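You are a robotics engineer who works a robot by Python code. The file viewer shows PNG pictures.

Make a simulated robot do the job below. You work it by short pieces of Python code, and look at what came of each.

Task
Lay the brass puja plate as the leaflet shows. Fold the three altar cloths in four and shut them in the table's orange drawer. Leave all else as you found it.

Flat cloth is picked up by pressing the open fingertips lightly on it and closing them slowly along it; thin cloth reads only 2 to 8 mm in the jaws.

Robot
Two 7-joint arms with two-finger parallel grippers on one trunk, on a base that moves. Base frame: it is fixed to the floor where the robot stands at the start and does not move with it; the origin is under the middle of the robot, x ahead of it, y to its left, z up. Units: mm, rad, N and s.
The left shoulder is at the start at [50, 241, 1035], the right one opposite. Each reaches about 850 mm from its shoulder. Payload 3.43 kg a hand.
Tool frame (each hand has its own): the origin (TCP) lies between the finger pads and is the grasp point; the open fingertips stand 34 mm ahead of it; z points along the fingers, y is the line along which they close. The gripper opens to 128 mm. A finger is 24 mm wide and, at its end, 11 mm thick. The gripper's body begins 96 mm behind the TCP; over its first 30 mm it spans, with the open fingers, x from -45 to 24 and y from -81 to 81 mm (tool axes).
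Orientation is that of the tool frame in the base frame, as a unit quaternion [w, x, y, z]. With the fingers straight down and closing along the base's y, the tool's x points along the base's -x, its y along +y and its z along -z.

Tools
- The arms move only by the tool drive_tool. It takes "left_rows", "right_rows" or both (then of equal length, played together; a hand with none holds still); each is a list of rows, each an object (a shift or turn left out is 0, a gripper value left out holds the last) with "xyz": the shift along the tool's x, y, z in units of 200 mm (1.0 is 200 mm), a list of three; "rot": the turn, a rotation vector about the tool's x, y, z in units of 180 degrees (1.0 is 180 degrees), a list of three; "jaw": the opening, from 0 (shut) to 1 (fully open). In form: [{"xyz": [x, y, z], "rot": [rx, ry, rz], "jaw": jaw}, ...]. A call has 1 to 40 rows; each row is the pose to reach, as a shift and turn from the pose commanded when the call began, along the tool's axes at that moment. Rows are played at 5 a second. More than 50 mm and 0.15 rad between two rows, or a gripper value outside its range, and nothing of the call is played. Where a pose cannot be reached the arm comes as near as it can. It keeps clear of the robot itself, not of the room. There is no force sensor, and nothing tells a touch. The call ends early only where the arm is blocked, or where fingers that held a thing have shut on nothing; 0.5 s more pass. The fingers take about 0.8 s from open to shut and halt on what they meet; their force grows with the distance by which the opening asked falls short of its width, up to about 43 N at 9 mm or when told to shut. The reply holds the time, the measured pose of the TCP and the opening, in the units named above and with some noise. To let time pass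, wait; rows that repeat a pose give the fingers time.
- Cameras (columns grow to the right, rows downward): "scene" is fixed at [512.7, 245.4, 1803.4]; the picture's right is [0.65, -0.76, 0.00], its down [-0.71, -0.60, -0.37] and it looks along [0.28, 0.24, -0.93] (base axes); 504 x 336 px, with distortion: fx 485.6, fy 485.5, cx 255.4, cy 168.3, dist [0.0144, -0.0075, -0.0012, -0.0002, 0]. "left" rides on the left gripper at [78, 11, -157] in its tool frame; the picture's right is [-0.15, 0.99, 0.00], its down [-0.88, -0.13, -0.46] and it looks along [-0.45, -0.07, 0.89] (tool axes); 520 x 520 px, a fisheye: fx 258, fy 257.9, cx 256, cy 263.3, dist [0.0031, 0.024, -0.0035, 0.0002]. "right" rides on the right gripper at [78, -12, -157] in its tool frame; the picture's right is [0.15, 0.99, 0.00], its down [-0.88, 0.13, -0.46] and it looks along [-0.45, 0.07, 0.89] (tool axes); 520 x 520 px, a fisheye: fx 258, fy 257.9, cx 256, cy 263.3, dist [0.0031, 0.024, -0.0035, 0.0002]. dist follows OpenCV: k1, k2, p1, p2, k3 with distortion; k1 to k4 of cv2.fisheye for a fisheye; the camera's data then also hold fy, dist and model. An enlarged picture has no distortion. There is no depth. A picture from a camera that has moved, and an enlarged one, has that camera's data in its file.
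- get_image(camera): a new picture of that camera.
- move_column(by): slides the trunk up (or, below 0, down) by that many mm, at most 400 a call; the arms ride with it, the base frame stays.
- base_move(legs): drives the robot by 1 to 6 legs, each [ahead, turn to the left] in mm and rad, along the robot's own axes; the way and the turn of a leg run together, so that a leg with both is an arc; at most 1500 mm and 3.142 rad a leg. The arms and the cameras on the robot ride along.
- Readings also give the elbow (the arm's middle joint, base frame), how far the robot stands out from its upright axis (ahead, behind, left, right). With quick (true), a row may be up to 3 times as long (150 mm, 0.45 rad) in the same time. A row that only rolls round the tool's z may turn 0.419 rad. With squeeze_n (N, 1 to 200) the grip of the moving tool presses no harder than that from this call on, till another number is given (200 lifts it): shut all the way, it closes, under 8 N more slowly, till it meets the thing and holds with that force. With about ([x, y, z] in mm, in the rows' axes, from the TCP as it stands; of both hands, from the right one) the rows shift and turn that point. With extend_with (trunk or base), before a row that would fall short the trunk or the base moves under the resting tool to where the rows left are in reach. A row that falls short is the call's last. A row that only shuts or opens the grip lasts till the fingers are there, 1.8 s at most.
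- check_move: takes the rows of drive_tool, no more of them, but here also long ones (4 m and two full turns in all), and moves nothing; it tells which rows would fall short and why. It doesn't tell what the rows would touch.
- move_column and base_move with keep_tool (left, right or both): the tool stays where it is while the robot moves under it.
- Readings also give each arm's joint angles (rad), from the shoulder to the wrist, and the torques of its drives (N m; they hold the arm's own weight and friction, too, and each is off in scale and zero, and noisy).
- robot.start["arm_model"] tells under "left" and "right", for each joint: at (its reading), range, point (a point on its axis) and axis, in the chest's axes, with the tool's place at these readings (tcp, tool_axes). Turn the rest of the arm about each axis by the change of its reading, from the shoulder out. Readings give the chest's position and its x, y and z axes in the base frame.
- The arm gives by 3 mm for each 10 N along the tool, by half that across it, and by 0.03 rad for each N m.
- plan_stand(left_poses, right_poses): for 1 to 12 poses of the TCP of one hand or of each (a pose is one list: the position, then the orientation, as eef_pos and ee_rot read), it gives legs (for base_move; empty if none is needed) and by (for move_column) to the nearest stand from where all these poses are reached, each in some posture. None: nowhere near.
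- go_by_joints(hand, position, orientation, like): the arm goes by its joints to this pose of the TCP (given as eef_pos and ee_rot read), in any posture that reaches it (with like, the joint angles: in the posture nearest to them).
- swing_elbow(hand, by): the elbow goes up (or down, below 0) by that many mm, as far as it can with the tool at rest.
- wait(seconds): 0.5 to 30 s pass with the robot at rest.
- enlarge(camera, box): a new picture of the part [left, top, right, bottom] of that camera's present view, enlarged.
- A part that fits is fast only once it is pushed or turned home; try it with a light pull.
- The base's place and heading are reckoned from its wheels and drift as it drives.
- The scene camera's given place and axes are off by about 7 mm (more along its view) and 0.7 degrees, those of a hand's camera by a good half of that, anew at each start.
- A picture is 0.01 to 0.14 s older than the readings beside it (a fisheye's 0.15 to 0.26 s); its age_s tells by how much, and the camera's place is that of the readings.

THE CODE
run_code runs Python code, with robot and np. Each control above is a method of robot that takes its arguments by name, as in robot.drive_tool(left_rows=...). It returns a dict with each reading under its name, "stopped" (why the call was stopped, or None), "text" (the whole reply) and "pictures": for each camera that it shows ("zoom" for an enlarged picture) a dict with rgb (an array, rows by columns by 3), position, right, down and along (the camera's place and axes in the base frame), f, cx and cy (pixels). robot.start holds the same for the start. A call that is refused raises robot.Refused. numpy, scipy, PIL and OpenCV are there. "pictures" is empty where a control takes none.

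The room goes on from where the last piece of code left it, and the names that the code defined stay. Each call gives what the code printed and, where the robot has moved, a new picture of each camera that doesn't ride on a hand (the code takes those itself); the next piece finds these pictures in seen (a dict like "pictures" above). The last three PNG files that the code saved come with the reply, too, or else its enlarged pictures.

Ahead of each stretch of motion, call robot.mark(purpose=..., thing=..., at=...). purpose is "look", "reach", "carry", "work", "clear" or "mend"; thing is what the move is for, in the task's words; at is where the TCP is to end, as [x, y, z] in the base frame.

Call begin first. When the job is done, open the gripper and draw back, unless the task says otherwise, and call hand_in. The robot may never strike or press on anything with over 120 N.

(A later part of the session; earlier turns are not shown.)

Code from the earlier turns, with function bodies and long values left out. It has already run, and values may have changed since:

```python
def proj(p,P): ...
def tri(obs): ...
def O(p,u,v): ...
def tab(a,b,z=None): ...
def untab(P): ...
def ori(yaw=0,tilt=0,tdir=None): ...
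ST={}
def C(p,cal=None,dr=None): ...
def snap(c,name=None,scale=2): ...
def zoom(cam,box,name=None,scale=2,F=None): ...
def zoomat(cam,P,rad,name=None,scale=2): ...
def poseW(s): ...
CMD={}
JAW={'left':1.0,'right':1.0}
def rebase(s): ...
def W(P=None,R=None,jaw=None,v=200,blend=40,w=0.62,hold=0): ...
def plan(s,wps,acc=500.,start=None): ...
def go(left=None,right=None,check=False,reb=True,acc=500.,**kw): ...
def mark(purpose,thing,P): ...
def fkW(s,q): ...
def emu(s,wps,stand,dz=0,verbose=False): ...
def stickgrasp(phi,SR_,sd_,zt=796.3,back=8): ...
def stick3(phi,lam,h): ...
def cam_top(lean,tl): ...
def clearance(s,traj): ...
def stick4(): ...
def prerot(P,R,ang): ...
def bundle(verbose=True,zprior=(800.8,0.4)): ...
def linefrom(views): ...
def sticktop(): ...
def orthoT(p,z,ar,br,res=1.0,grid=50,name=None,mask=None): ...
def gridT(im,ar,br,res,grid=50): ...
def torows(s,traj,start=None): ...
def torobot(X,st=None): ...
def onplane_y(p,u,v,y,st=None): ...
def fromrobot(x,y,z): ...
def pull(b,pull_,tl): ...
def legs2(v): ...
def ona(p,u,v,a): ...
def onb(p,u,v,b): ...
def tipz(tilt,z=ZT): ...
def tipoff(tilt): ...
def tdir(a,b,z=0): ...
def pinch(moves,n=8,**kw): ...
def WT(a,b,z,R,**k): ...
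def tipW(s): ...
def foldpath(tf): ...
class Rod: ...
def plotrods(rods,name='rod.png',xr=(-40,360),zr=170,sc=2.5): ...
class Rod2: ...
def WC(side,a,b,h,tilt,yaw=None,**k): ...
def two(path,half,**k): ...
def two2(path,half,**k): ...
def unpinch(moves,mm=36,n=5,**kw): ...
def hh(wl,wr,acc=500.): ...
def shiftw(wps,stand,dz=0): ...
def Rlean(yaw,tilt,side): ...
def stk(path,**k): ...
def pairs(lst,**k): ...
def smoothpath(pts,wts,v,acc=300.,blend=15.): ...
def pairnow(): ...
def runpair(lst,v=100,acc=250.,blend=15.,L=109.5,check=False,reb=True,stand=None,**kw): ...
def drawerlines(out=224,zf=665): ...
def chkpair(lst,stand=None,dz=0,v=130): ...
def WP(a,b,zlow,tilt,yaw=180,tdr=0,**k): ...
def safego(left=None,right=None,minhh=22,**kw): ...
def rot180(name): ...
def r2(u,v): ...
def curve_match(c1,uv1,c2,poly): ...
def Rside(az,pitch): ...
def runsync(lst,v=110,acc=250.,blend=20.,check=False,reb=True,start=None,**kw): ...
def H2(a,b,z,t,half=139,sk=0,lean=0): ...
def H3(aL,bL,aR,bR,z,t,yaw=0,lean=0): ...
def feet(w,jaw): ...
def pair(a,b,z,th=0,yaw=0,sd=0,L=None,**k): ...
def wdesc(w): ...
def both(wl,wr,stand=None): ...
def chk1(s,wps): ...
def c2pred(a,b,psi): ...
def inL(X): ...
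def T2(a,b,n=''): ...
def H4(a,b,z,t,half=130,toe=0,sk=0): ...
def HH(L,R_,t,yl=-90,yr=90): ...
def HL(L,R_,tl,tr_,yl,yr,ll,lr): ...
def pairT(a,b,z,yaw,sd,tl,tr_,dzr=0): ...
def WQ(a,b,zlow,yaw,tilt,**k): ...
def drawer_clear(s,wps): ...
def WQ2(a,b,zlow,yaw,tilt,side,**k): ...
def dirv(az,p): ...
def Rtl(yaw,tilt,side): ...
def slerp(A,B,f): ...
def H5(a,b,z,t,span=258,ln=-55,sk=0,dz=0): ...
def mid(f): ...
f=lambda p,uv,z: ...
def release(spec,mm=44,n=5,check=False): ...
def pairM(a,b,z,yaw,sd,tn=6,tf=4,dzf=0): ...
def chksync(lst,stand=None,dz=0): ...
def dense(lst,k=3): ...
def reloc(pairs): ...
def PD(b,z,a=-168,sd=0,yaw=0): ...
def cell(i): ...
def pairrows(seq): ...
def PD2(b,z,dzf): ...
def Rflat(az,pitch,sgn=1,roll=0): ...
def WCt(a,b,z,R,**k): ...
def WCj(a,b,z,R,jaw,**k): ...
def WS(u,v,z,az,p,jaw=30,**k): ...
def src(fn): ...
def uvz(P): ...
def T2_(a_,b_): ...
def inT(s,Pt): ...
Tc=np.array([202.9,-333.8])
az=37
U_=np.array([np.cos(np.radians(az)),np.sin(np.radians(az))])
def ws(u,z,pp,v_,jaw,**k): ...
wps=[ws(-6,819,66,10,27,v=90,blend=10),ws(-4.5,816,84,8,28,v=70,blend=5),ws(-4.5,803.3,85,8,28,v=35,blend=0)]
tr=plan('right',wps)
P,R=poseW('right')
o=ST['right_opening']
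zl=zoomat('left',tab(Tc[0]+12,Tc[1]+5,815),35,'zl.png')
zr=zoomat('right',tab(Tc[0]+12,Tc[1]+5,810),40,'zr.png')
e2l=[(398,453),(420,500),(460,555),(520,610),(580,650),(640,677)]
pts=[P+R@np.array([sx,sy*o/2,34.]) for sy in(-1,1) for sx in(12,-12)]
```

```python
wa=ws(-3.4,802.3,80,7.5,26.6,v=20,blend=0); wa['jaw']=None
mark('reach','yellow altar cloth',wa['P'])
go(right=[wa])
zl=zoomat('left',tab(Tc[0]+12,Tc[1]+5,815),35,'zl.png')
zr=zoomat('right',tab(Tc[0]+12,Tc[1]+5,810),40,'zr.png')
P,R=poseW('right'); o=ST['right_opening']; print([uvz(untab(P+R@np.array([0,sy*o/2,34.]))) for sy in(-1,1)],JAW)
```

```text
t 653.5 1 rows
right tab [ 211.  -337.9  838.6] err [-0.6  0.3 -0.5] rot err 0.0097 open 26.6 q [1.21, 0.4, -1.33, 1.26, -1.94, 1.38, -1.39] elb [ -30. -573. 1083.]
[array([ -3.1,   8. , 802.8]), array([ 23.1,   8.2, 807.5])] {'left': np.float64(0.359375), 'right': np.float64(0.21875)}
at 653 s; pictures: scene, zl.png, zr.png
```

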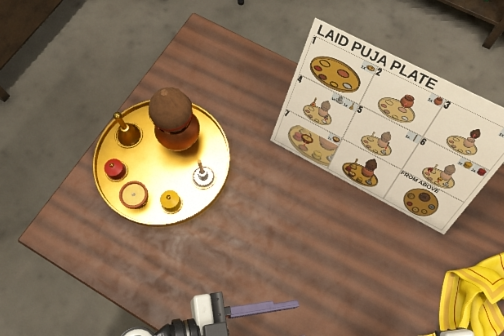

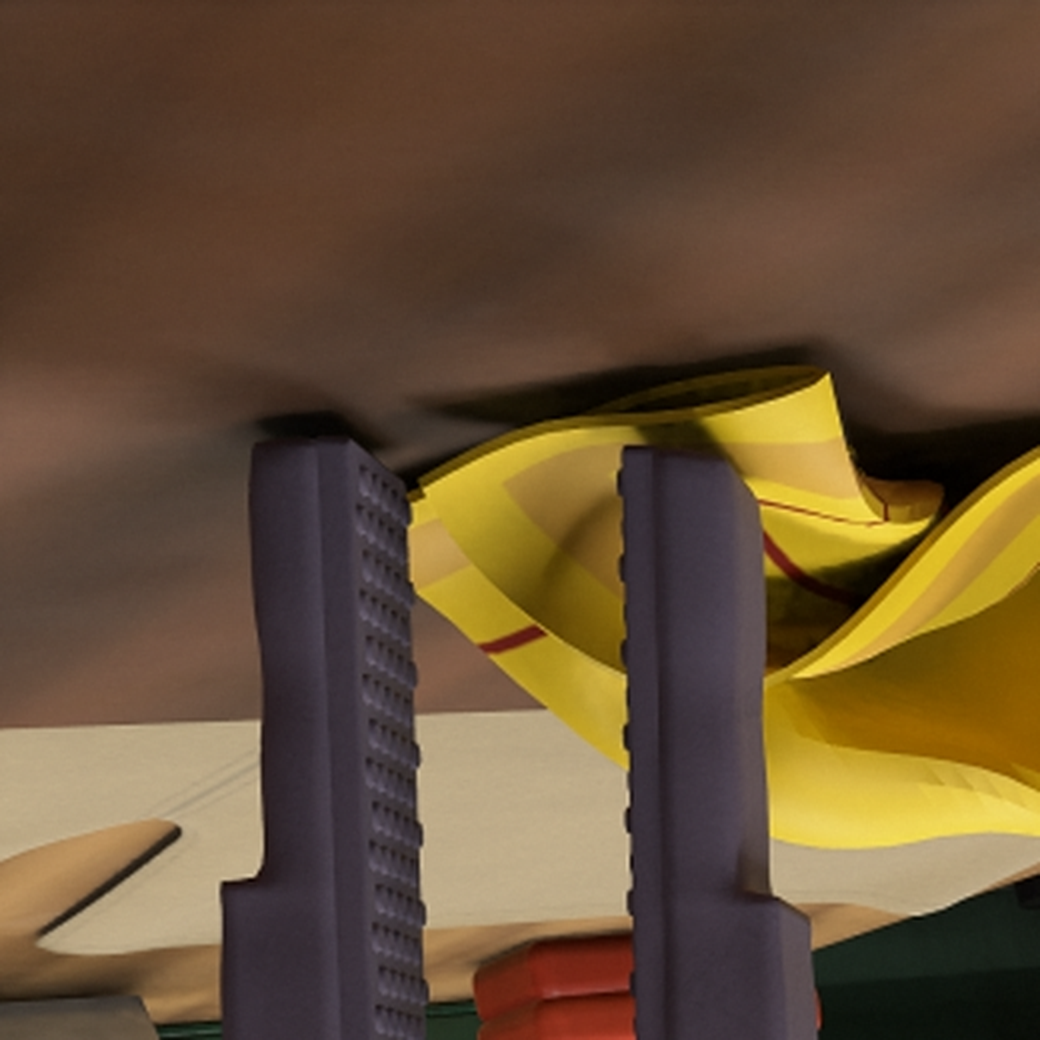

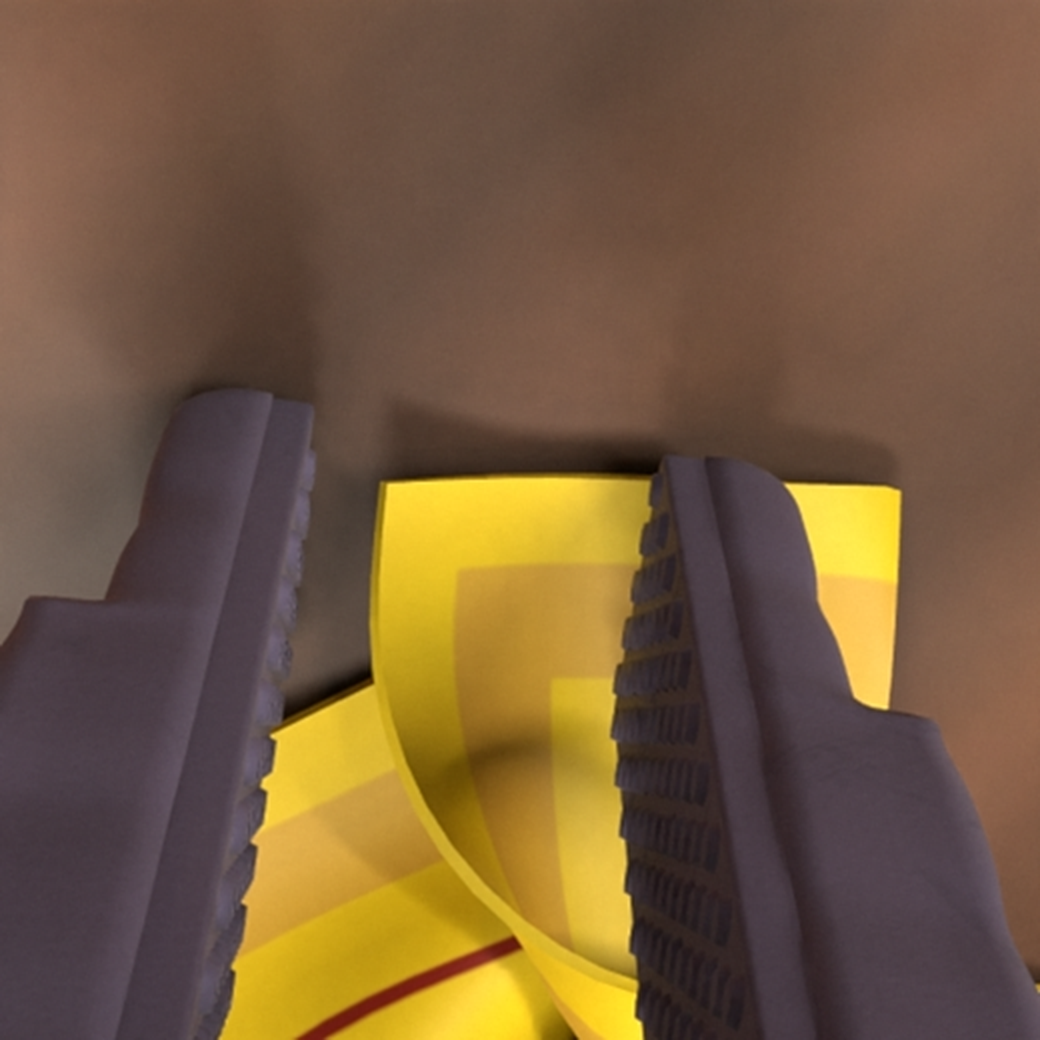

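```python
d=tdir(U_[0]*12.5,U_[1]*12.5,-2.0)
mark('reach','yellow altar cloth',CMD['right'][0]+d)
pinch({'right':d},n=7)
zl=zoomat('left',tab(Tc[0]+18,Tc[1]+8,815),35,'zl.png')
zr=zoomat('right',tab(Tc[0]+18,Tc[1]+8,810),40,'zr.png')
```

```text
t 655.4 8 rows
right tab [ 220.1 -329.8  838.7] err [ 0.3 -0.2 -2.6] rot err 0.0105 open 1.9 q [1.22, 0.35, -1.34, 1.19, -1.94, 1.37, -1.41] elb [ -25. -560. 1085.]
at 655 s; pictures: scene, zl.png, zr.png
```

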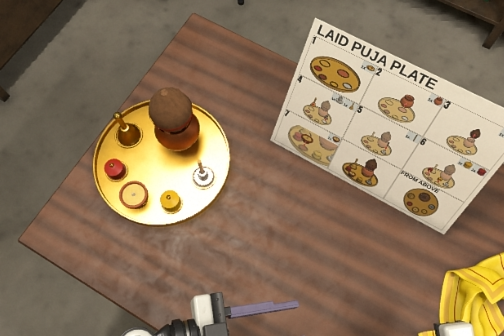

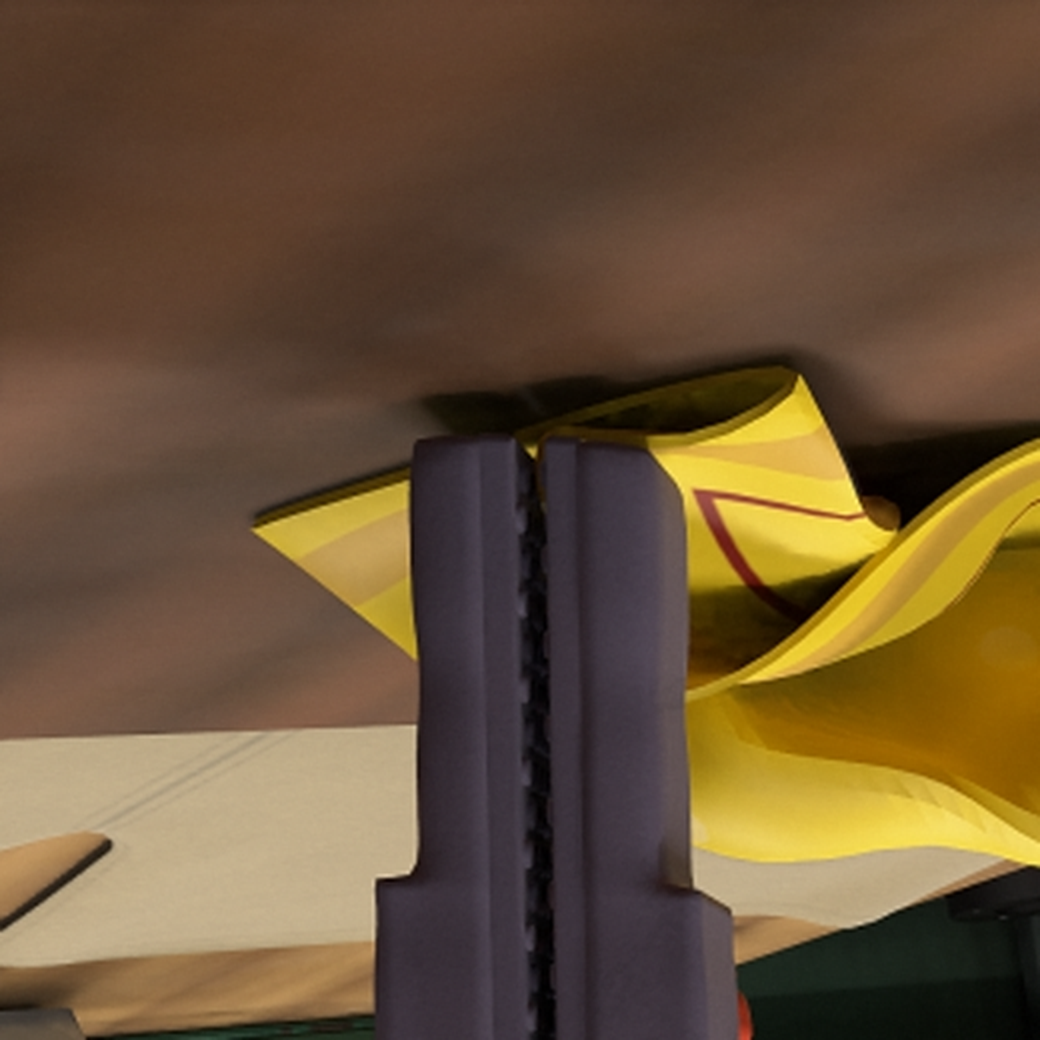

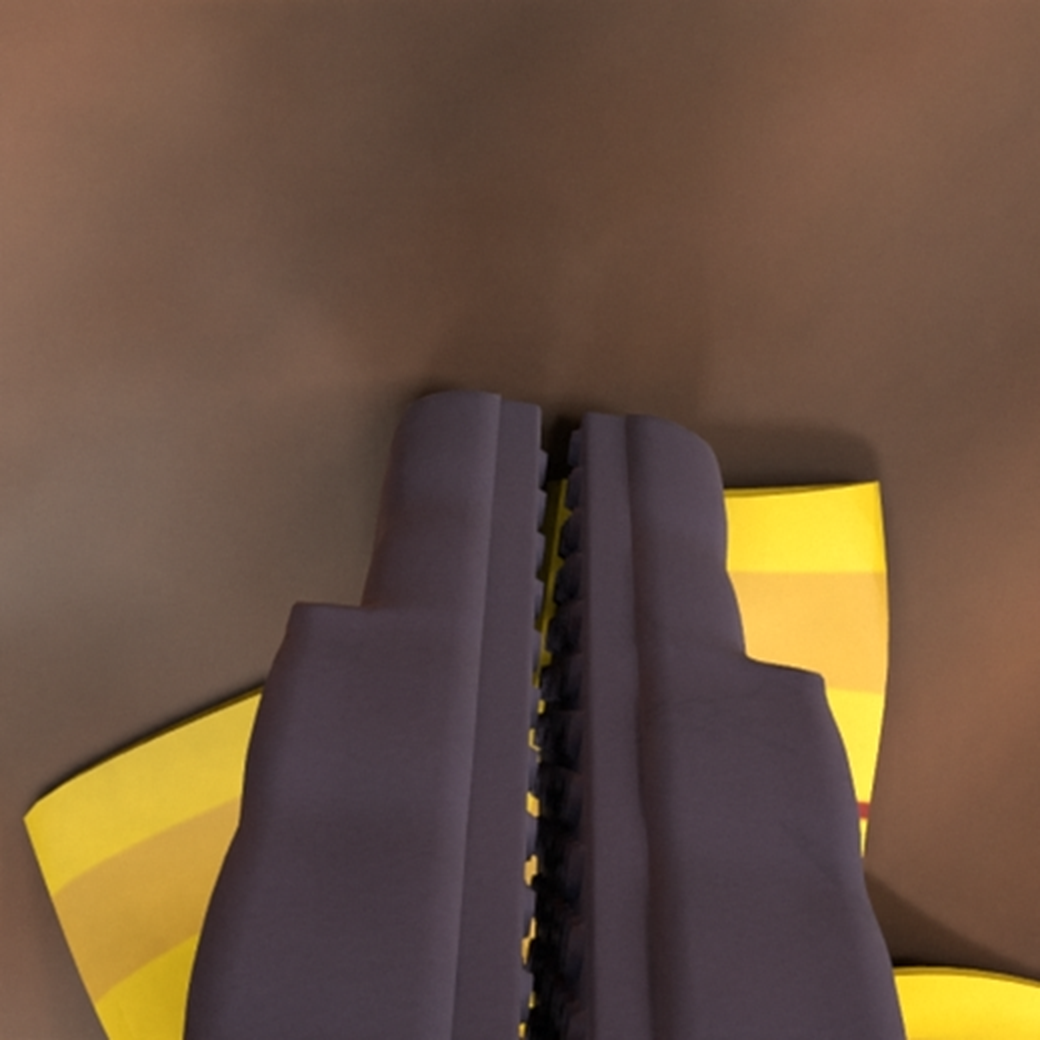

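```python
print(untab(tipW('right')))
wps=[WT(232,-324,860,ori(305,11,40),v=120,blend=30),WT(262,-335,1020,ori(290,20,58),v=190,blend=80),WT(255,-330,1250,ori(265,32,80),v=170,blend=0)]
print(chk1('right',wps)); print(hh([W()],wps)); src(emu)
```

```text
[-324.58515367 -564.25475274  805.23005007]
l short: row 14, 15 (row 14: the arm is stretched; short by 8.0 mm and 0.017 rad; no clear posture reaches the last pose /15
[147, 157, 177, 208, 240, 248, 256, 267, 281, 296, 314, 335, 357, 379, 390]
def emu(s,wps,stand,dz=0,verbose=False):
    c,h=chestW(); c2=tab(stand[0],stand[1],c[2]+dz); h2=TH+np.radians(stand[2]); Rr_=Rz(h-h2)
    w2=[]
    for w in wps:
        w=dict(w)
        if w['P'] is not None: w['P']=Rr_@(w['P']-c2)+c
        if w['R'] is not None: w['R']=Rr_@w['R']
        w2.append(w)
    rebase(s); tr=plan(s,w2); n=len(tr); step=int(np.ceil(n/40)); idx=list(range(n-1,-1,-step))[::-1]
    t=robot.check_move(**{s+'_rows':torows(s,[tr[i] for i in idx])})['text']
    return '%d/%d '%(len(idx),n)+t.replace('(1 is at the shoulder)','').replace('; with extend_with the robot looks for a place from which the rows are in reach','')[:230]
at 655 s; pictures: scene
```

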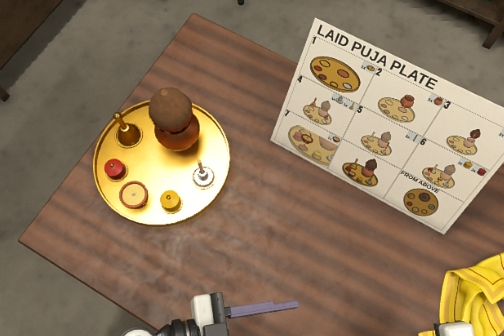

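```python
for a_,z_,t_,td_ in[(235,1250,32,80),(235,1250,38,72),(245,1245,40,68),(225,1250,36,78)]:
    wps=[WT(232,-324,860,ori(305,11,40),v=120,blend=30),WT(255,-335,1020,ori(290,22,55),v=190,blend=80),WT(a_,-330,z_,ori(265,t_,td_),v=170,blend=0)]
    print(a_,z_,t_,td_,chk1('right',wps))
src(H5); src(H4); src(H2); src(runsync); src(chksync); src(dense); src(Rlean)
```

```text
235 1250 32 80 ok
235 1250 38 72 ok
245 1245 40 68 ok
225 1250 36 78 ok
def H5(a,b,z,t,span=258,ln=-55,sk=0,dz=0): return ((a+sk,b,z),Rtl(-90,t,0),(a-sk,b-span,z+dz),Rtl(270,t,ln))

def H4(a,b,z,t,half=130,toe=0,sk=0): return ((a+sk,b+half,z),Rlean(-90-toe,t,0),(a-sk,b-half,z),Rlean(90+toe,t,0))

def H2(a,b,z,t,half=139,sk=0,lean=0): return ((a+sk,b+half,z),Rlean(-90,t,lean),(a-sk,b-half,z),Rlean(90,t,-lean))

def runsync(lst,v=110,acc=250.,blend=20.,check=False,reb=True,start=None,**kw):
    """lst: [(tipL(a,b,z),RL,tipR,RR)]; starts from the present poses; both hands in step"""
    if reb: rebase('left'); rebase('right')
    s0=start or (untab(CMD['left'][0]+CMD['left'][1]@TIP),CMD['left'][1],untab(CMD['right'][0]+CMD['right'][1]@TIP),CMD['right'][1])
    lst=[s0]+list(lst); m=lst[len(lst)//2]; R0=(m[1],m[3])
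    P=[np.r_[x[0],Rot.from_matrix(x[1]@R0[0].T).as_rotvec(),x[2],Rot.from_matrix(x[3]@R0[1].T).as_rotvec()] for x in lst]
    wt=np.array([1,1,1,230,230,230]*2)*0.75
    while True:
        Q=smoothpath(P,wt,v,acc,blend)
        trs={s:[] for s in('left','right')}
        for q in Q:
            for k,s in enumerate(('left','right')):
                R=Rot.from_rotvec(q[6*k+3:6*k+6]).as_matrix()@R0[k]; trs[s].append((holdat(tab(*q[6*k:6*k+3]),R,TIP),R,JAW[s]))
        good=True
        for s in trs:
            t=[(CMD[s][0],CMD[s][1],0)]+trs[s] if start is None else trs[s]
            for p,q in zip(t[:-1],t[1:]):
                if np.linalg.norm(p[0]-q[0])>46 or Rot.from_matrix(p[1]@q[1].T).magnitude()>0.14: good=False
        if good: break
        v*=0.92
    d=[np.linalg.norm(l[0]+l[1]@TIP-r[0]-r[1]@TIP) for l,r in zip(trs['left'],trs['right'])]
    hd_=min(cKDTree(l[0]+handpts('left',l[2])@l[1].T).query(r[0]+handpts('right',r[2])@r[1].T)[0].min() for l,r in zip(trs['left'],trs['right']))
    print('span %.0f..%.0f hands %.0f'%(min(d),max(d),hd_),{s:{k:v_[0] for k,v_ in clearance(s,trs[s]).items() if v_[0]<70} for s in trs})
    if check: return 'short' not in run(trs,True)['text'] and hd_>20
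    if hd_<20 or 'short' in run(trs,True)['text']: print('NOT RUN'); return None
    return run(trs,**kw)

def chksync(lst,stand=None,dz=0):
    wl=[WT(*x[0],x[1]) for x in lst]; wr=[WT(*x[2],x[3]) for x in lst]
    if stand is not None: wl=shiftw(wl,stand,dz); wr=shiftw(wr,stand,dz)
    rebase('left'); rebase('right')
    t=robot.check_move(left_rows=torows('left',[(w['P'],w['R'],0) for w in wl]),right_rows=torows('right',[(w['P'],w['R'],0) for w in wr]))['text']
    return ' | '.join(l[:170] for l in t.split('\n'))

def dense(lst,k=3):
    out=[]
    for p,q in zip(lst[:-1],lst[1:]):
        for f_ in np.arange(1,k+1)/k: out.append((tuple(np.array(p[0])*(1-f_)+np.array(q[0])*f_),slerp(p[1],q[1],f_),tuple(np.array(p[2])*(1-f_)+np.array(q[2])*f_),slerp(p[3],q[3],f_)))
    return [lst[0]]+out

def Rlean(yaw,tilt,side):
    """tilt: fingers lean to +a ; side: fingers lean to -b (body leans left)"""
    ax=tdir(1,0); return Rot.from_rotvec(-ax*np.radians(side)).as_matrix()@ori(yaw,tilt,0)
at 655 s; pictures: scene
```

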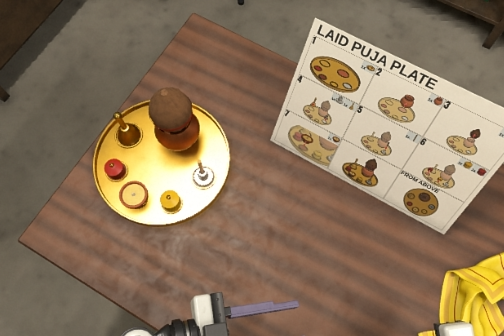

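```python
wps=[WT(232,-324,860,ori(305,11,40),v=120,blend=30),WT(255,-335,1020,ori(290,22,55),v=180,blend=80),WT(238,-330,1250,ori(266,36,78),v=150,blend=0)]
print(chk1('right',wps))
mark('carry','yellow altar cloth',wps[-1]['P'])
safego(right=wps)
pl=snap('left','l.png'); pr=snap('right','r.png'); ps=snap('scene')
```

```text
ok
15 rows; every row is in reach
t 658.9 15 rows
right tab [ 234.  -346.9 1275.9] err [ 0.3 -2.7  1.6] rot err 0.0056 open 1.9 q [1.9, 0.26, -0.94, 0.59, -1.46, 1.86, -0.96] elb [ -23. -535. 1292.]
at 661 s; pictures: scene, l.png, r.png
```

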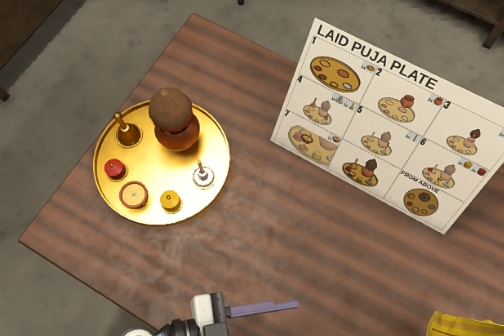

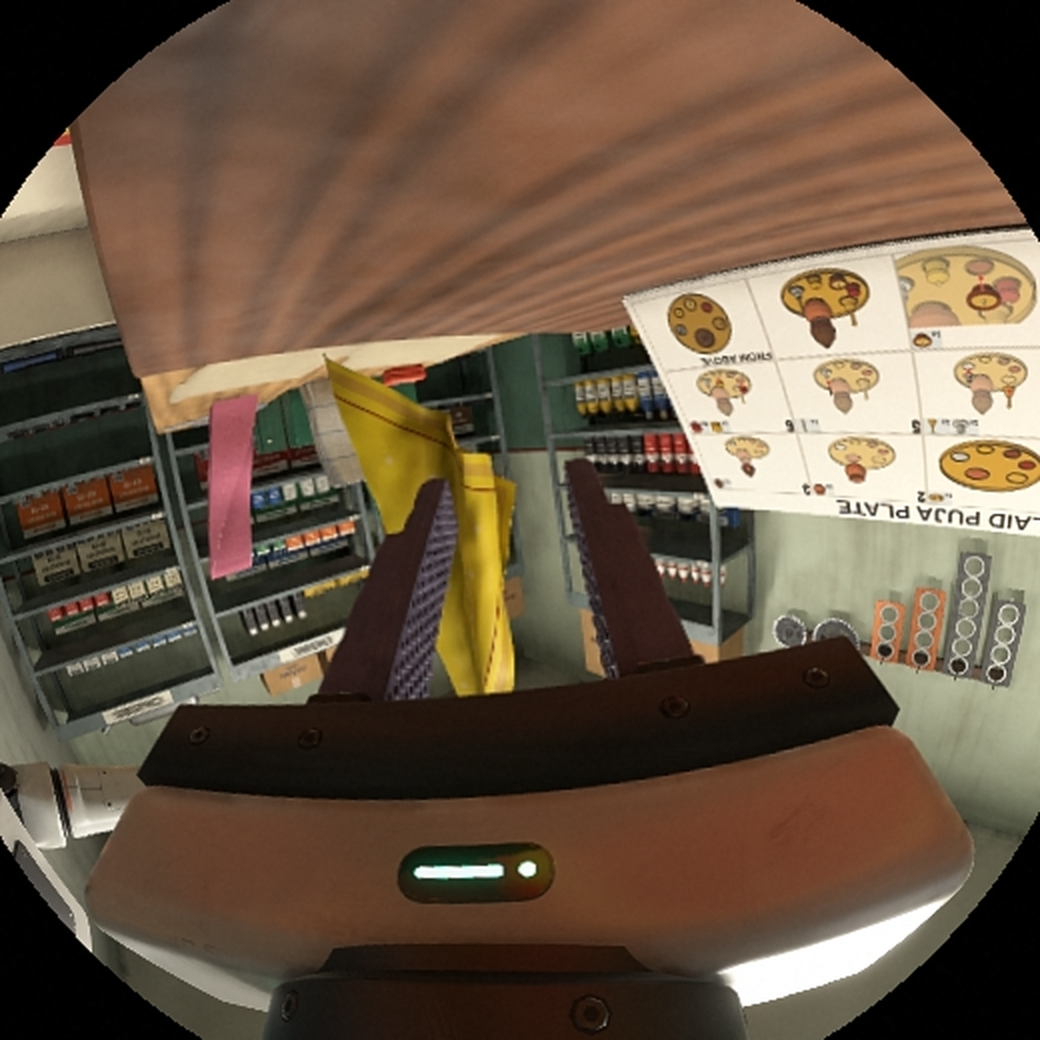

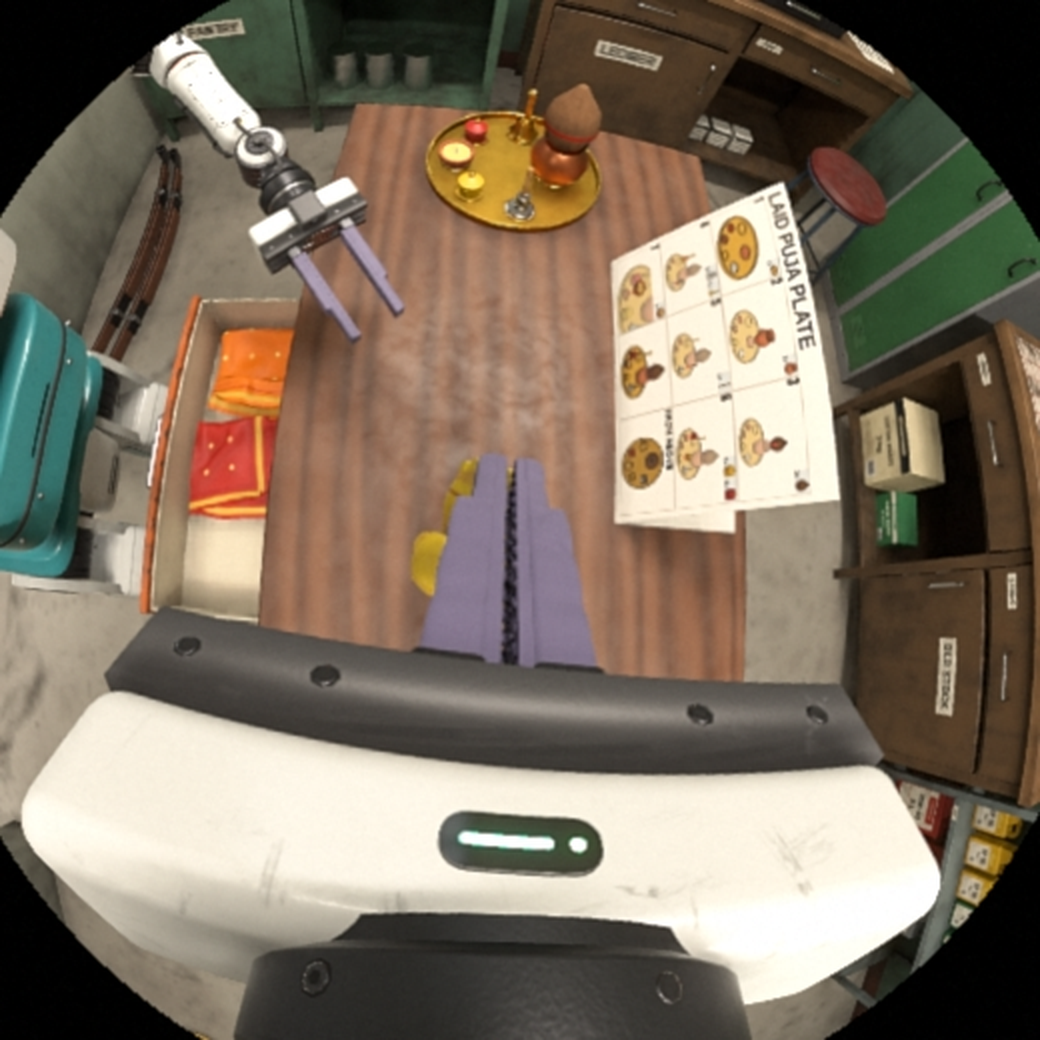

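```python
zl=zoom('left',[150,160,300,360],'zl.png')
zr=zoom('right',[180,210,290,320],'zr.png')
zs=zoom('scene',[404,270,504,336],'zs.png')
print(ST['t'])
```

```text
658.9
at 665 s; pictures: zl.png, zr.png, zs.png
```

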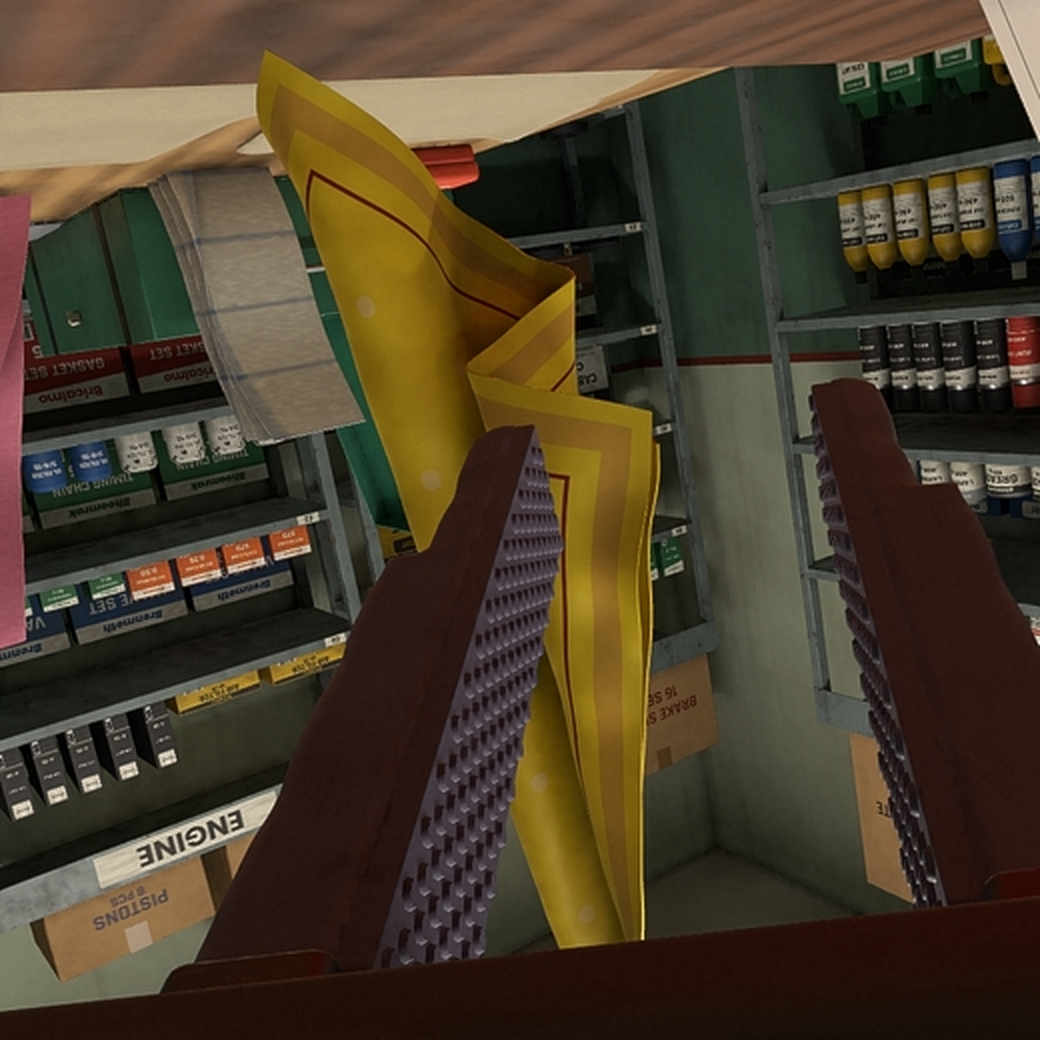

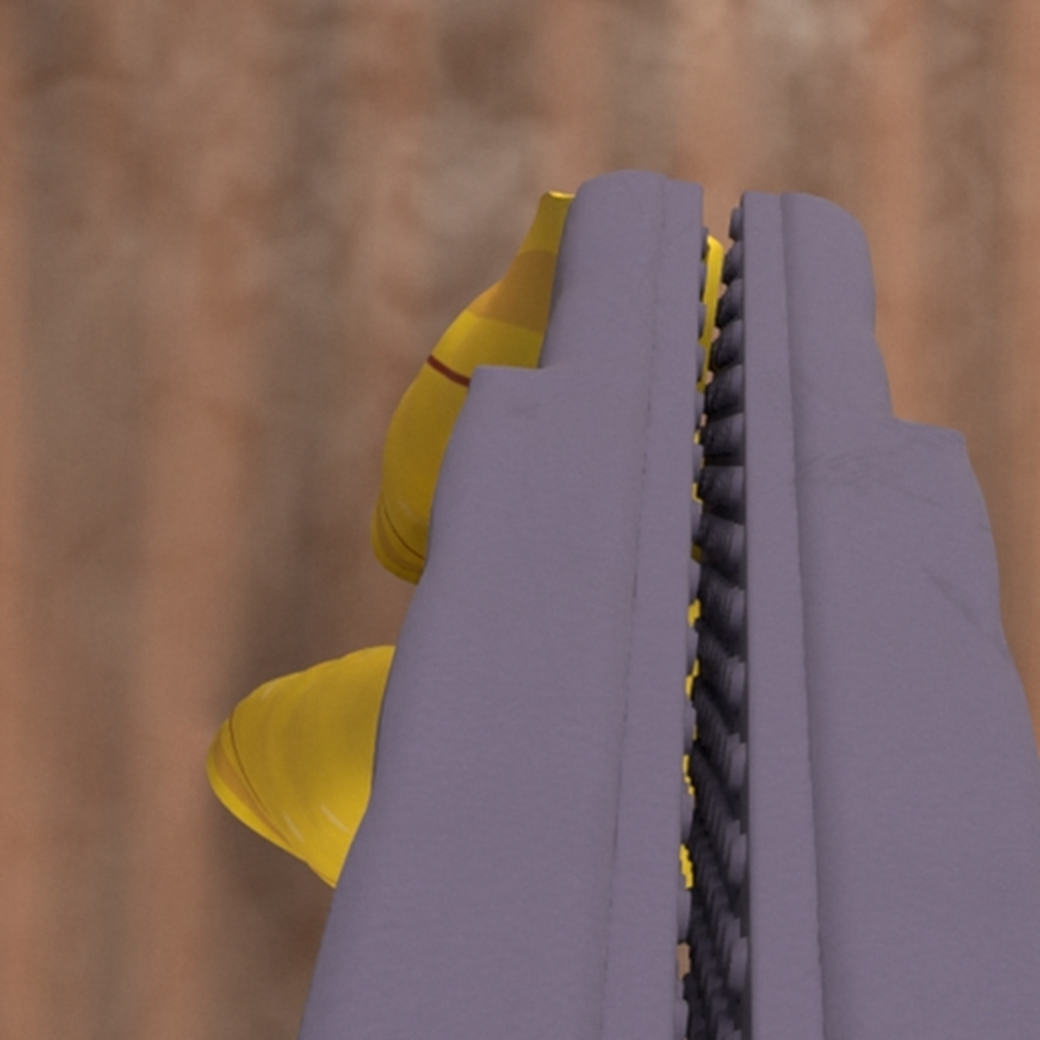

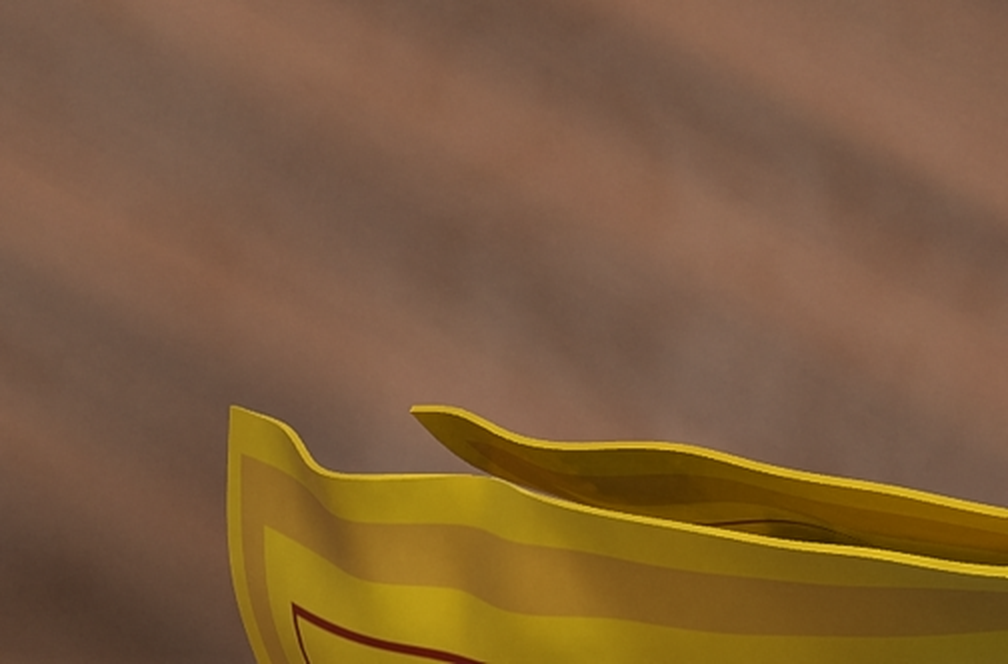

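```python
import time
for i in range(2):
    time.sleep(1.5)
    zl=zoom('left',[190,195,280,285],'zl.png'); zs=zoom('scene',[404,270,504,336],'zs.png')
zr=zoom('right',[180,210,290,320])
```

```text
at 665 s; pictures: zl.png, zs.png
```

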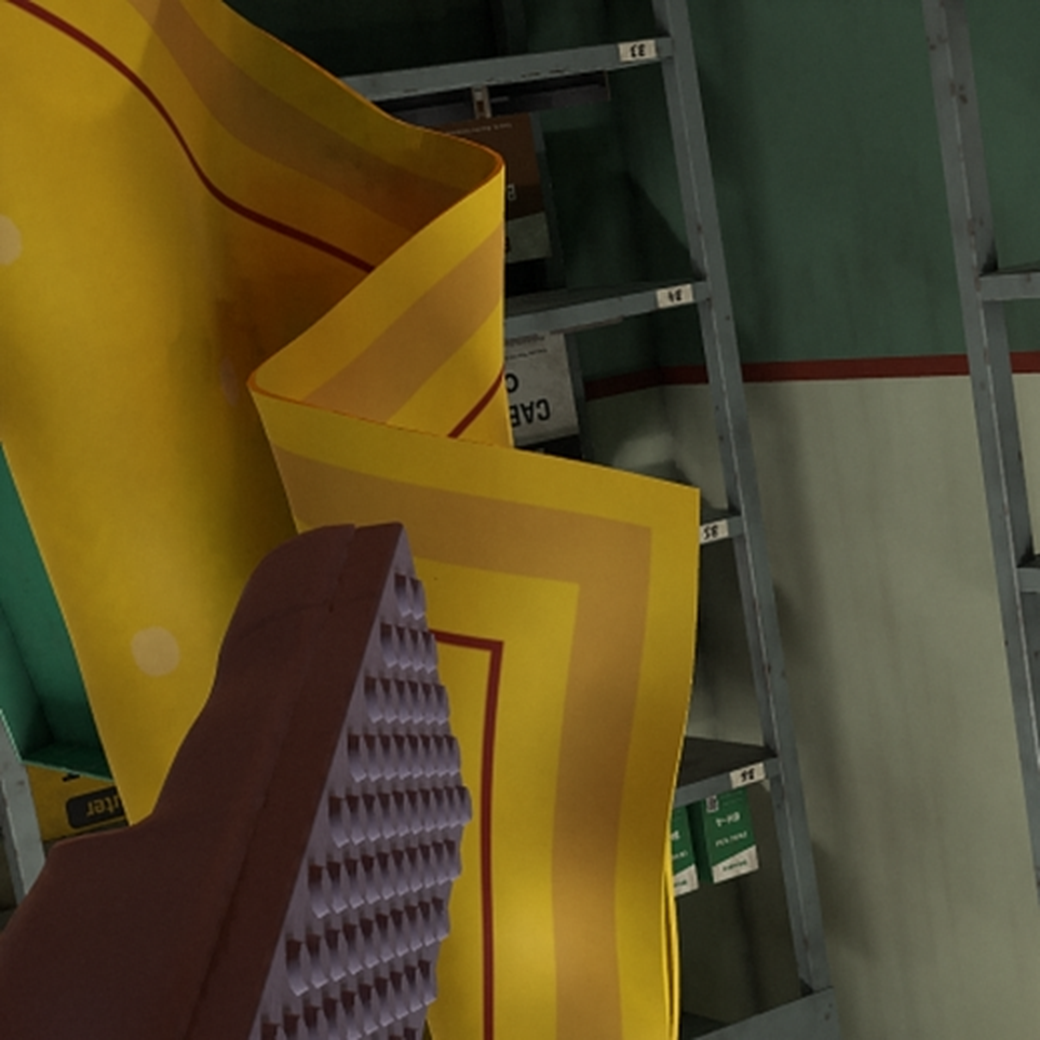

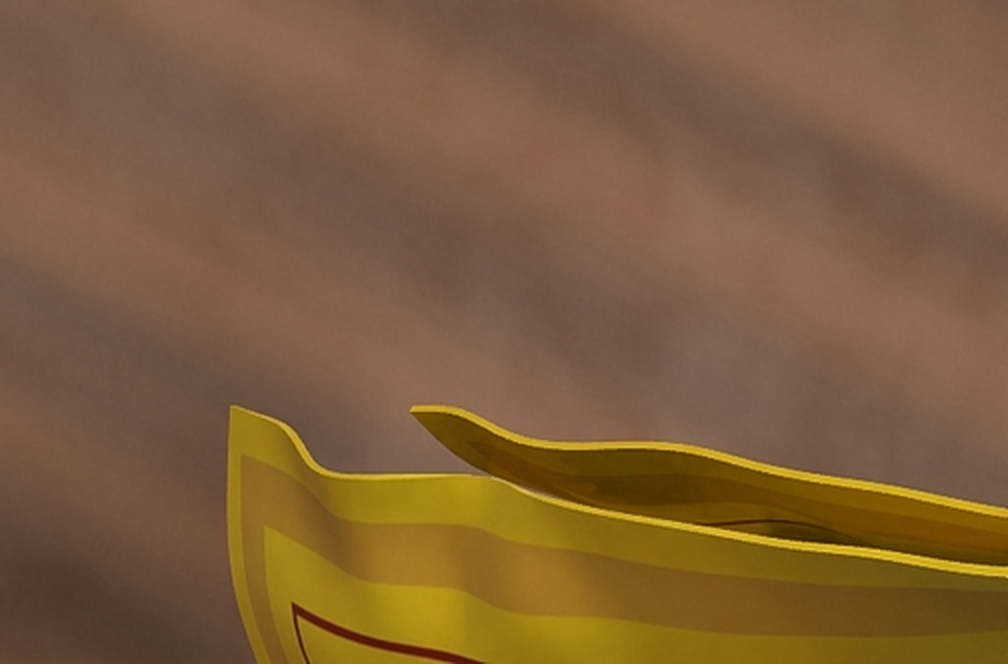

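```python
def TS(a_,b_):
    X,e=tri([O(C(zl),*a_),O(C(zs),*b_)]); return untab(X).round(1),e[0]
for a_,b_ in [((699,490),(232,407)),((651,528),(242,456)),((579,583),(265,527)),((501,643),(294,604))]: print(TS(a_,b_))
e1l=[(699,490),(697,620),(685,750),(670,850),(668,950),(678,1040)]
for uv in [(280,420),(330,471),(480,477),(570,505)]: print(curve_match(C(zs),uv,C(zl),e1l))
for z in(950,960,970): print(f(zs,(412,408),z))
```

```text
(array([ 255.8, -261.2,  956.4]), 2.1)
(array([ 248.5, -264.6,  960.6]), 1.9)
(array([ 238.5, -270.6,  966.9]), 1.9)
(array([ 228.2, -277.5,  973.8]), 2.0)
(array([ 258.8, -267.9,  957.2]), 0.7, array([699., 490.]))
(array([ 246.3, -266.9,  997.7]), 0.0, array([681., 775.]))
(array([ 253.8, -283.5, 1012. ]), 0.0, array([671., 842.]))
(array([ 253.1, -290.6, 1030.7]), 1.2, array([668., 950.]))
[ 274.2 -287.8  950. ]
[ 271.6 -285.   960. ]
[ 269.  -282.2  970. ]
at 665 s; pictures: none, as the robot has not moved
```

```python
for a_,y_,t_,td_ in[(185,331,30,100),(195,331,32,98),(175,336,32,108)]:
    wr=[WT(a_,-335,1240,ori(y_,t_,td_),v=90,w=0.45,blend=0)]
    print(a_,chk1('right',wr))
for az_ in(-70,-80,-90):
    R_=Rside(az_,4); d_=np.array(dirv(az_,4))
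    wl=[WT(*(np.array([140,-285,955])-110*d_),R_,jaw=34,v=120,blend=0),WT(*(np.array([140,-285,955])+22*d_),R_,v=120,blend=0)]
    print(az_,chk1('left',wl))
```

```text
185 ok
195 ok
175 ok
-70 ok
-80 ok
-90 ok
at 665 s; pictures: scene
```

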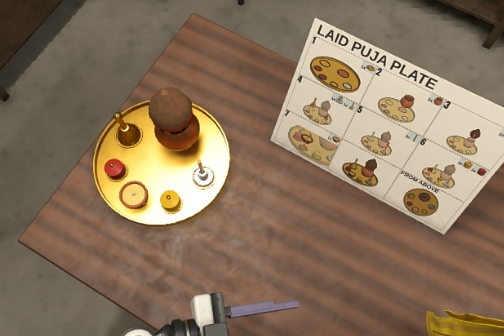

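```python
wr=[WT(185,-335,1240,ori(334,32,104),v=90,w=0.45,blend=0)]
R_=Rside(-78,4); wl=[WT(113,-150,950,R_,jaw=34,v=60,w=0.25,blend=0)]
mark('reach','yellow altar cloth',wl[-1]['P'])
safego(left=wl,right=wr)
time.sleep(3.5)
pl=snap('left','l.png'); pr=snap('right','r.png')
```

```text
13 rows; every row is in reach
t 669.1 13 rows
left tab [ 106.1 -116.8  952.4] err [-0.2 -0.1 -0. ] rot err 0.0049 open 34.8 q [0.54, 0.94, -0.86, 1.67, -0.52, 0.79, 1.44] elb [-188.  255. 1023.]
right tab [ 189.4 -352.3 1268.5] err [ 0.  -0.2  0.3] rot err 0.0049 open 1.9 q [2.04, 0.2, -1.47, 0.39, -0.94, 2.0, -2.19] elb [ -32. -512. 1325.]
at 670 s; pictures: scene, l.png, r.png
```

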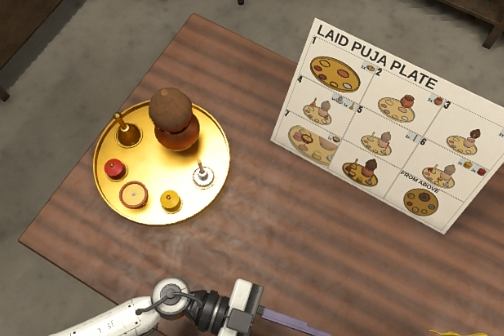

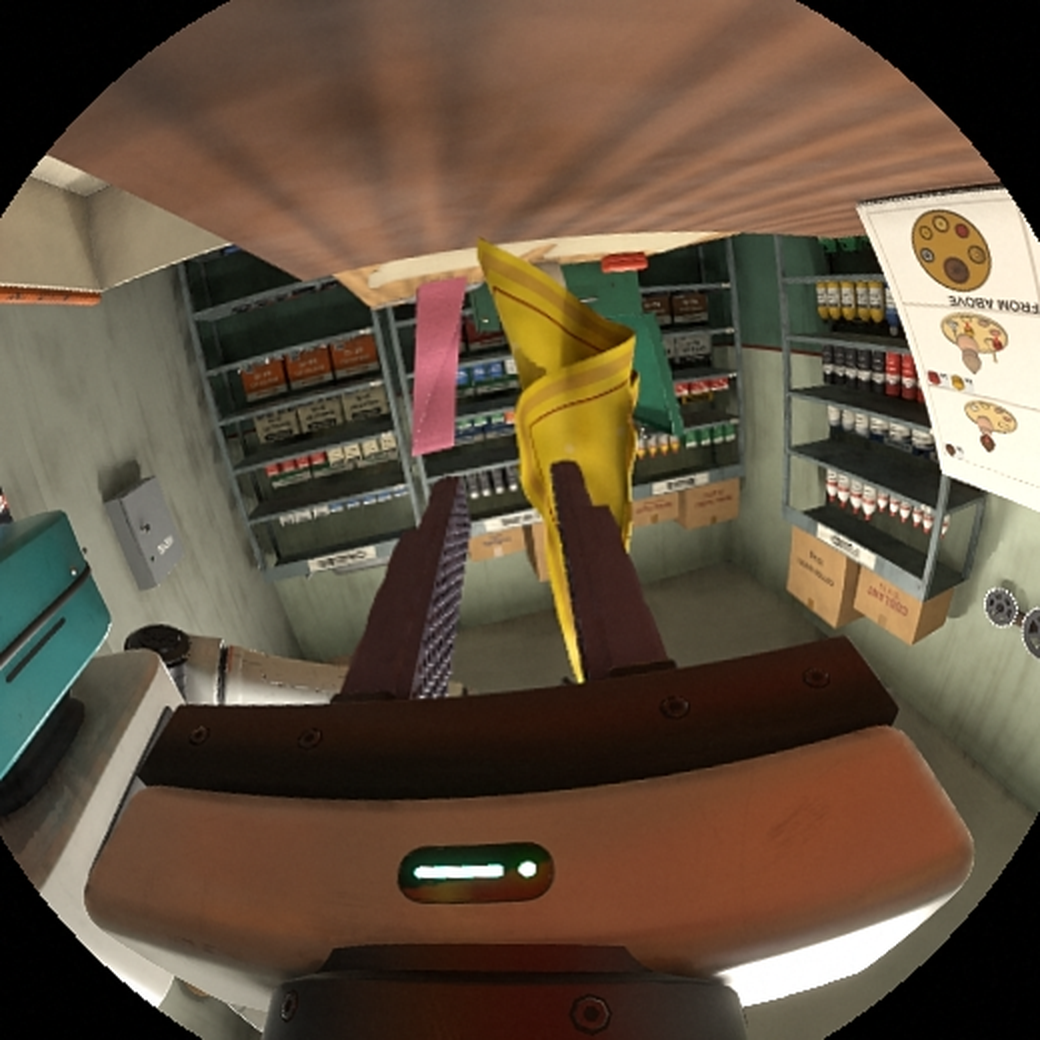

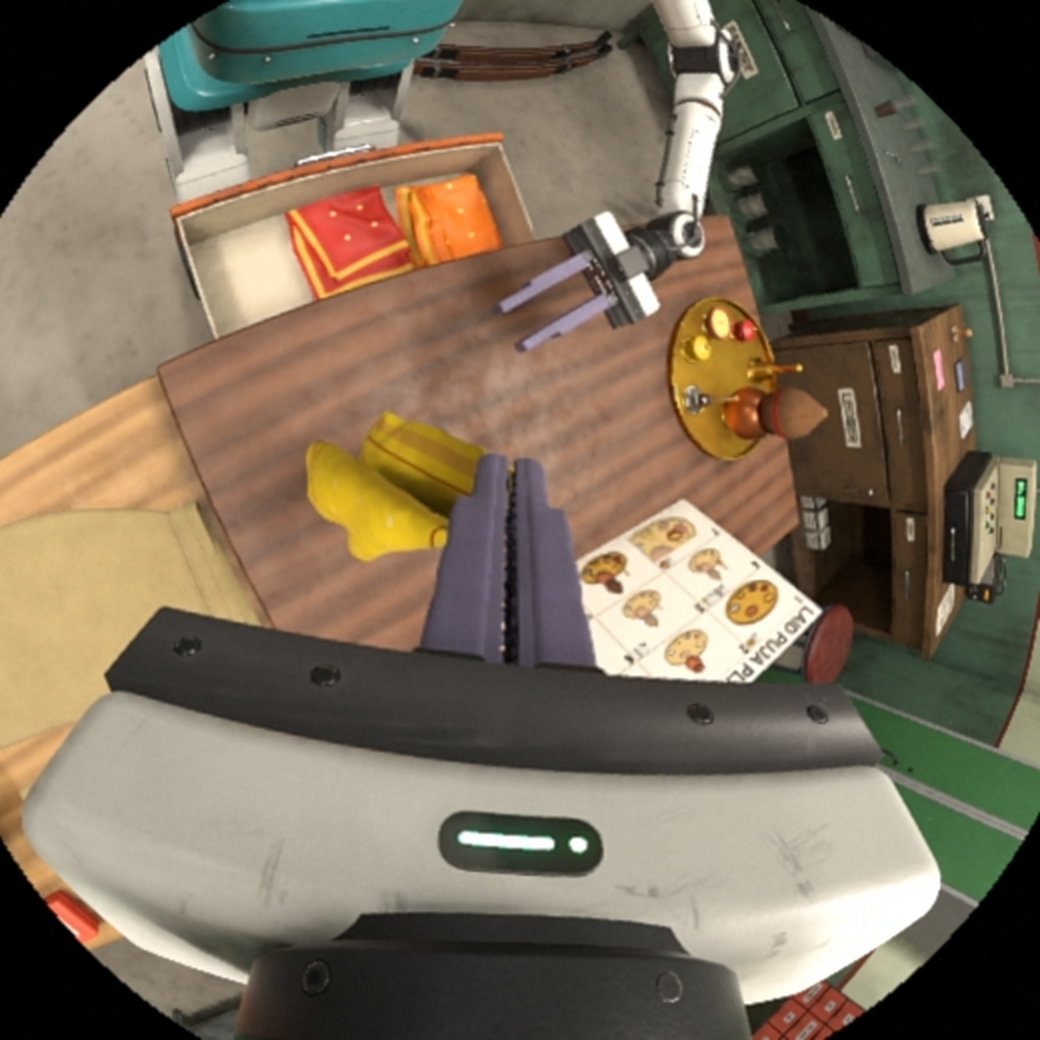

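```python
zl=zoom('left',[230,155,330,255],'zl.png')
zr=zoom('right',[145,190,245,290],'zr.png')
zs=zoom('scene',[414,276,504,336],'zs.png')
```

```text
at 670 s; pictures: zl.png, zr.png, zs.png
```

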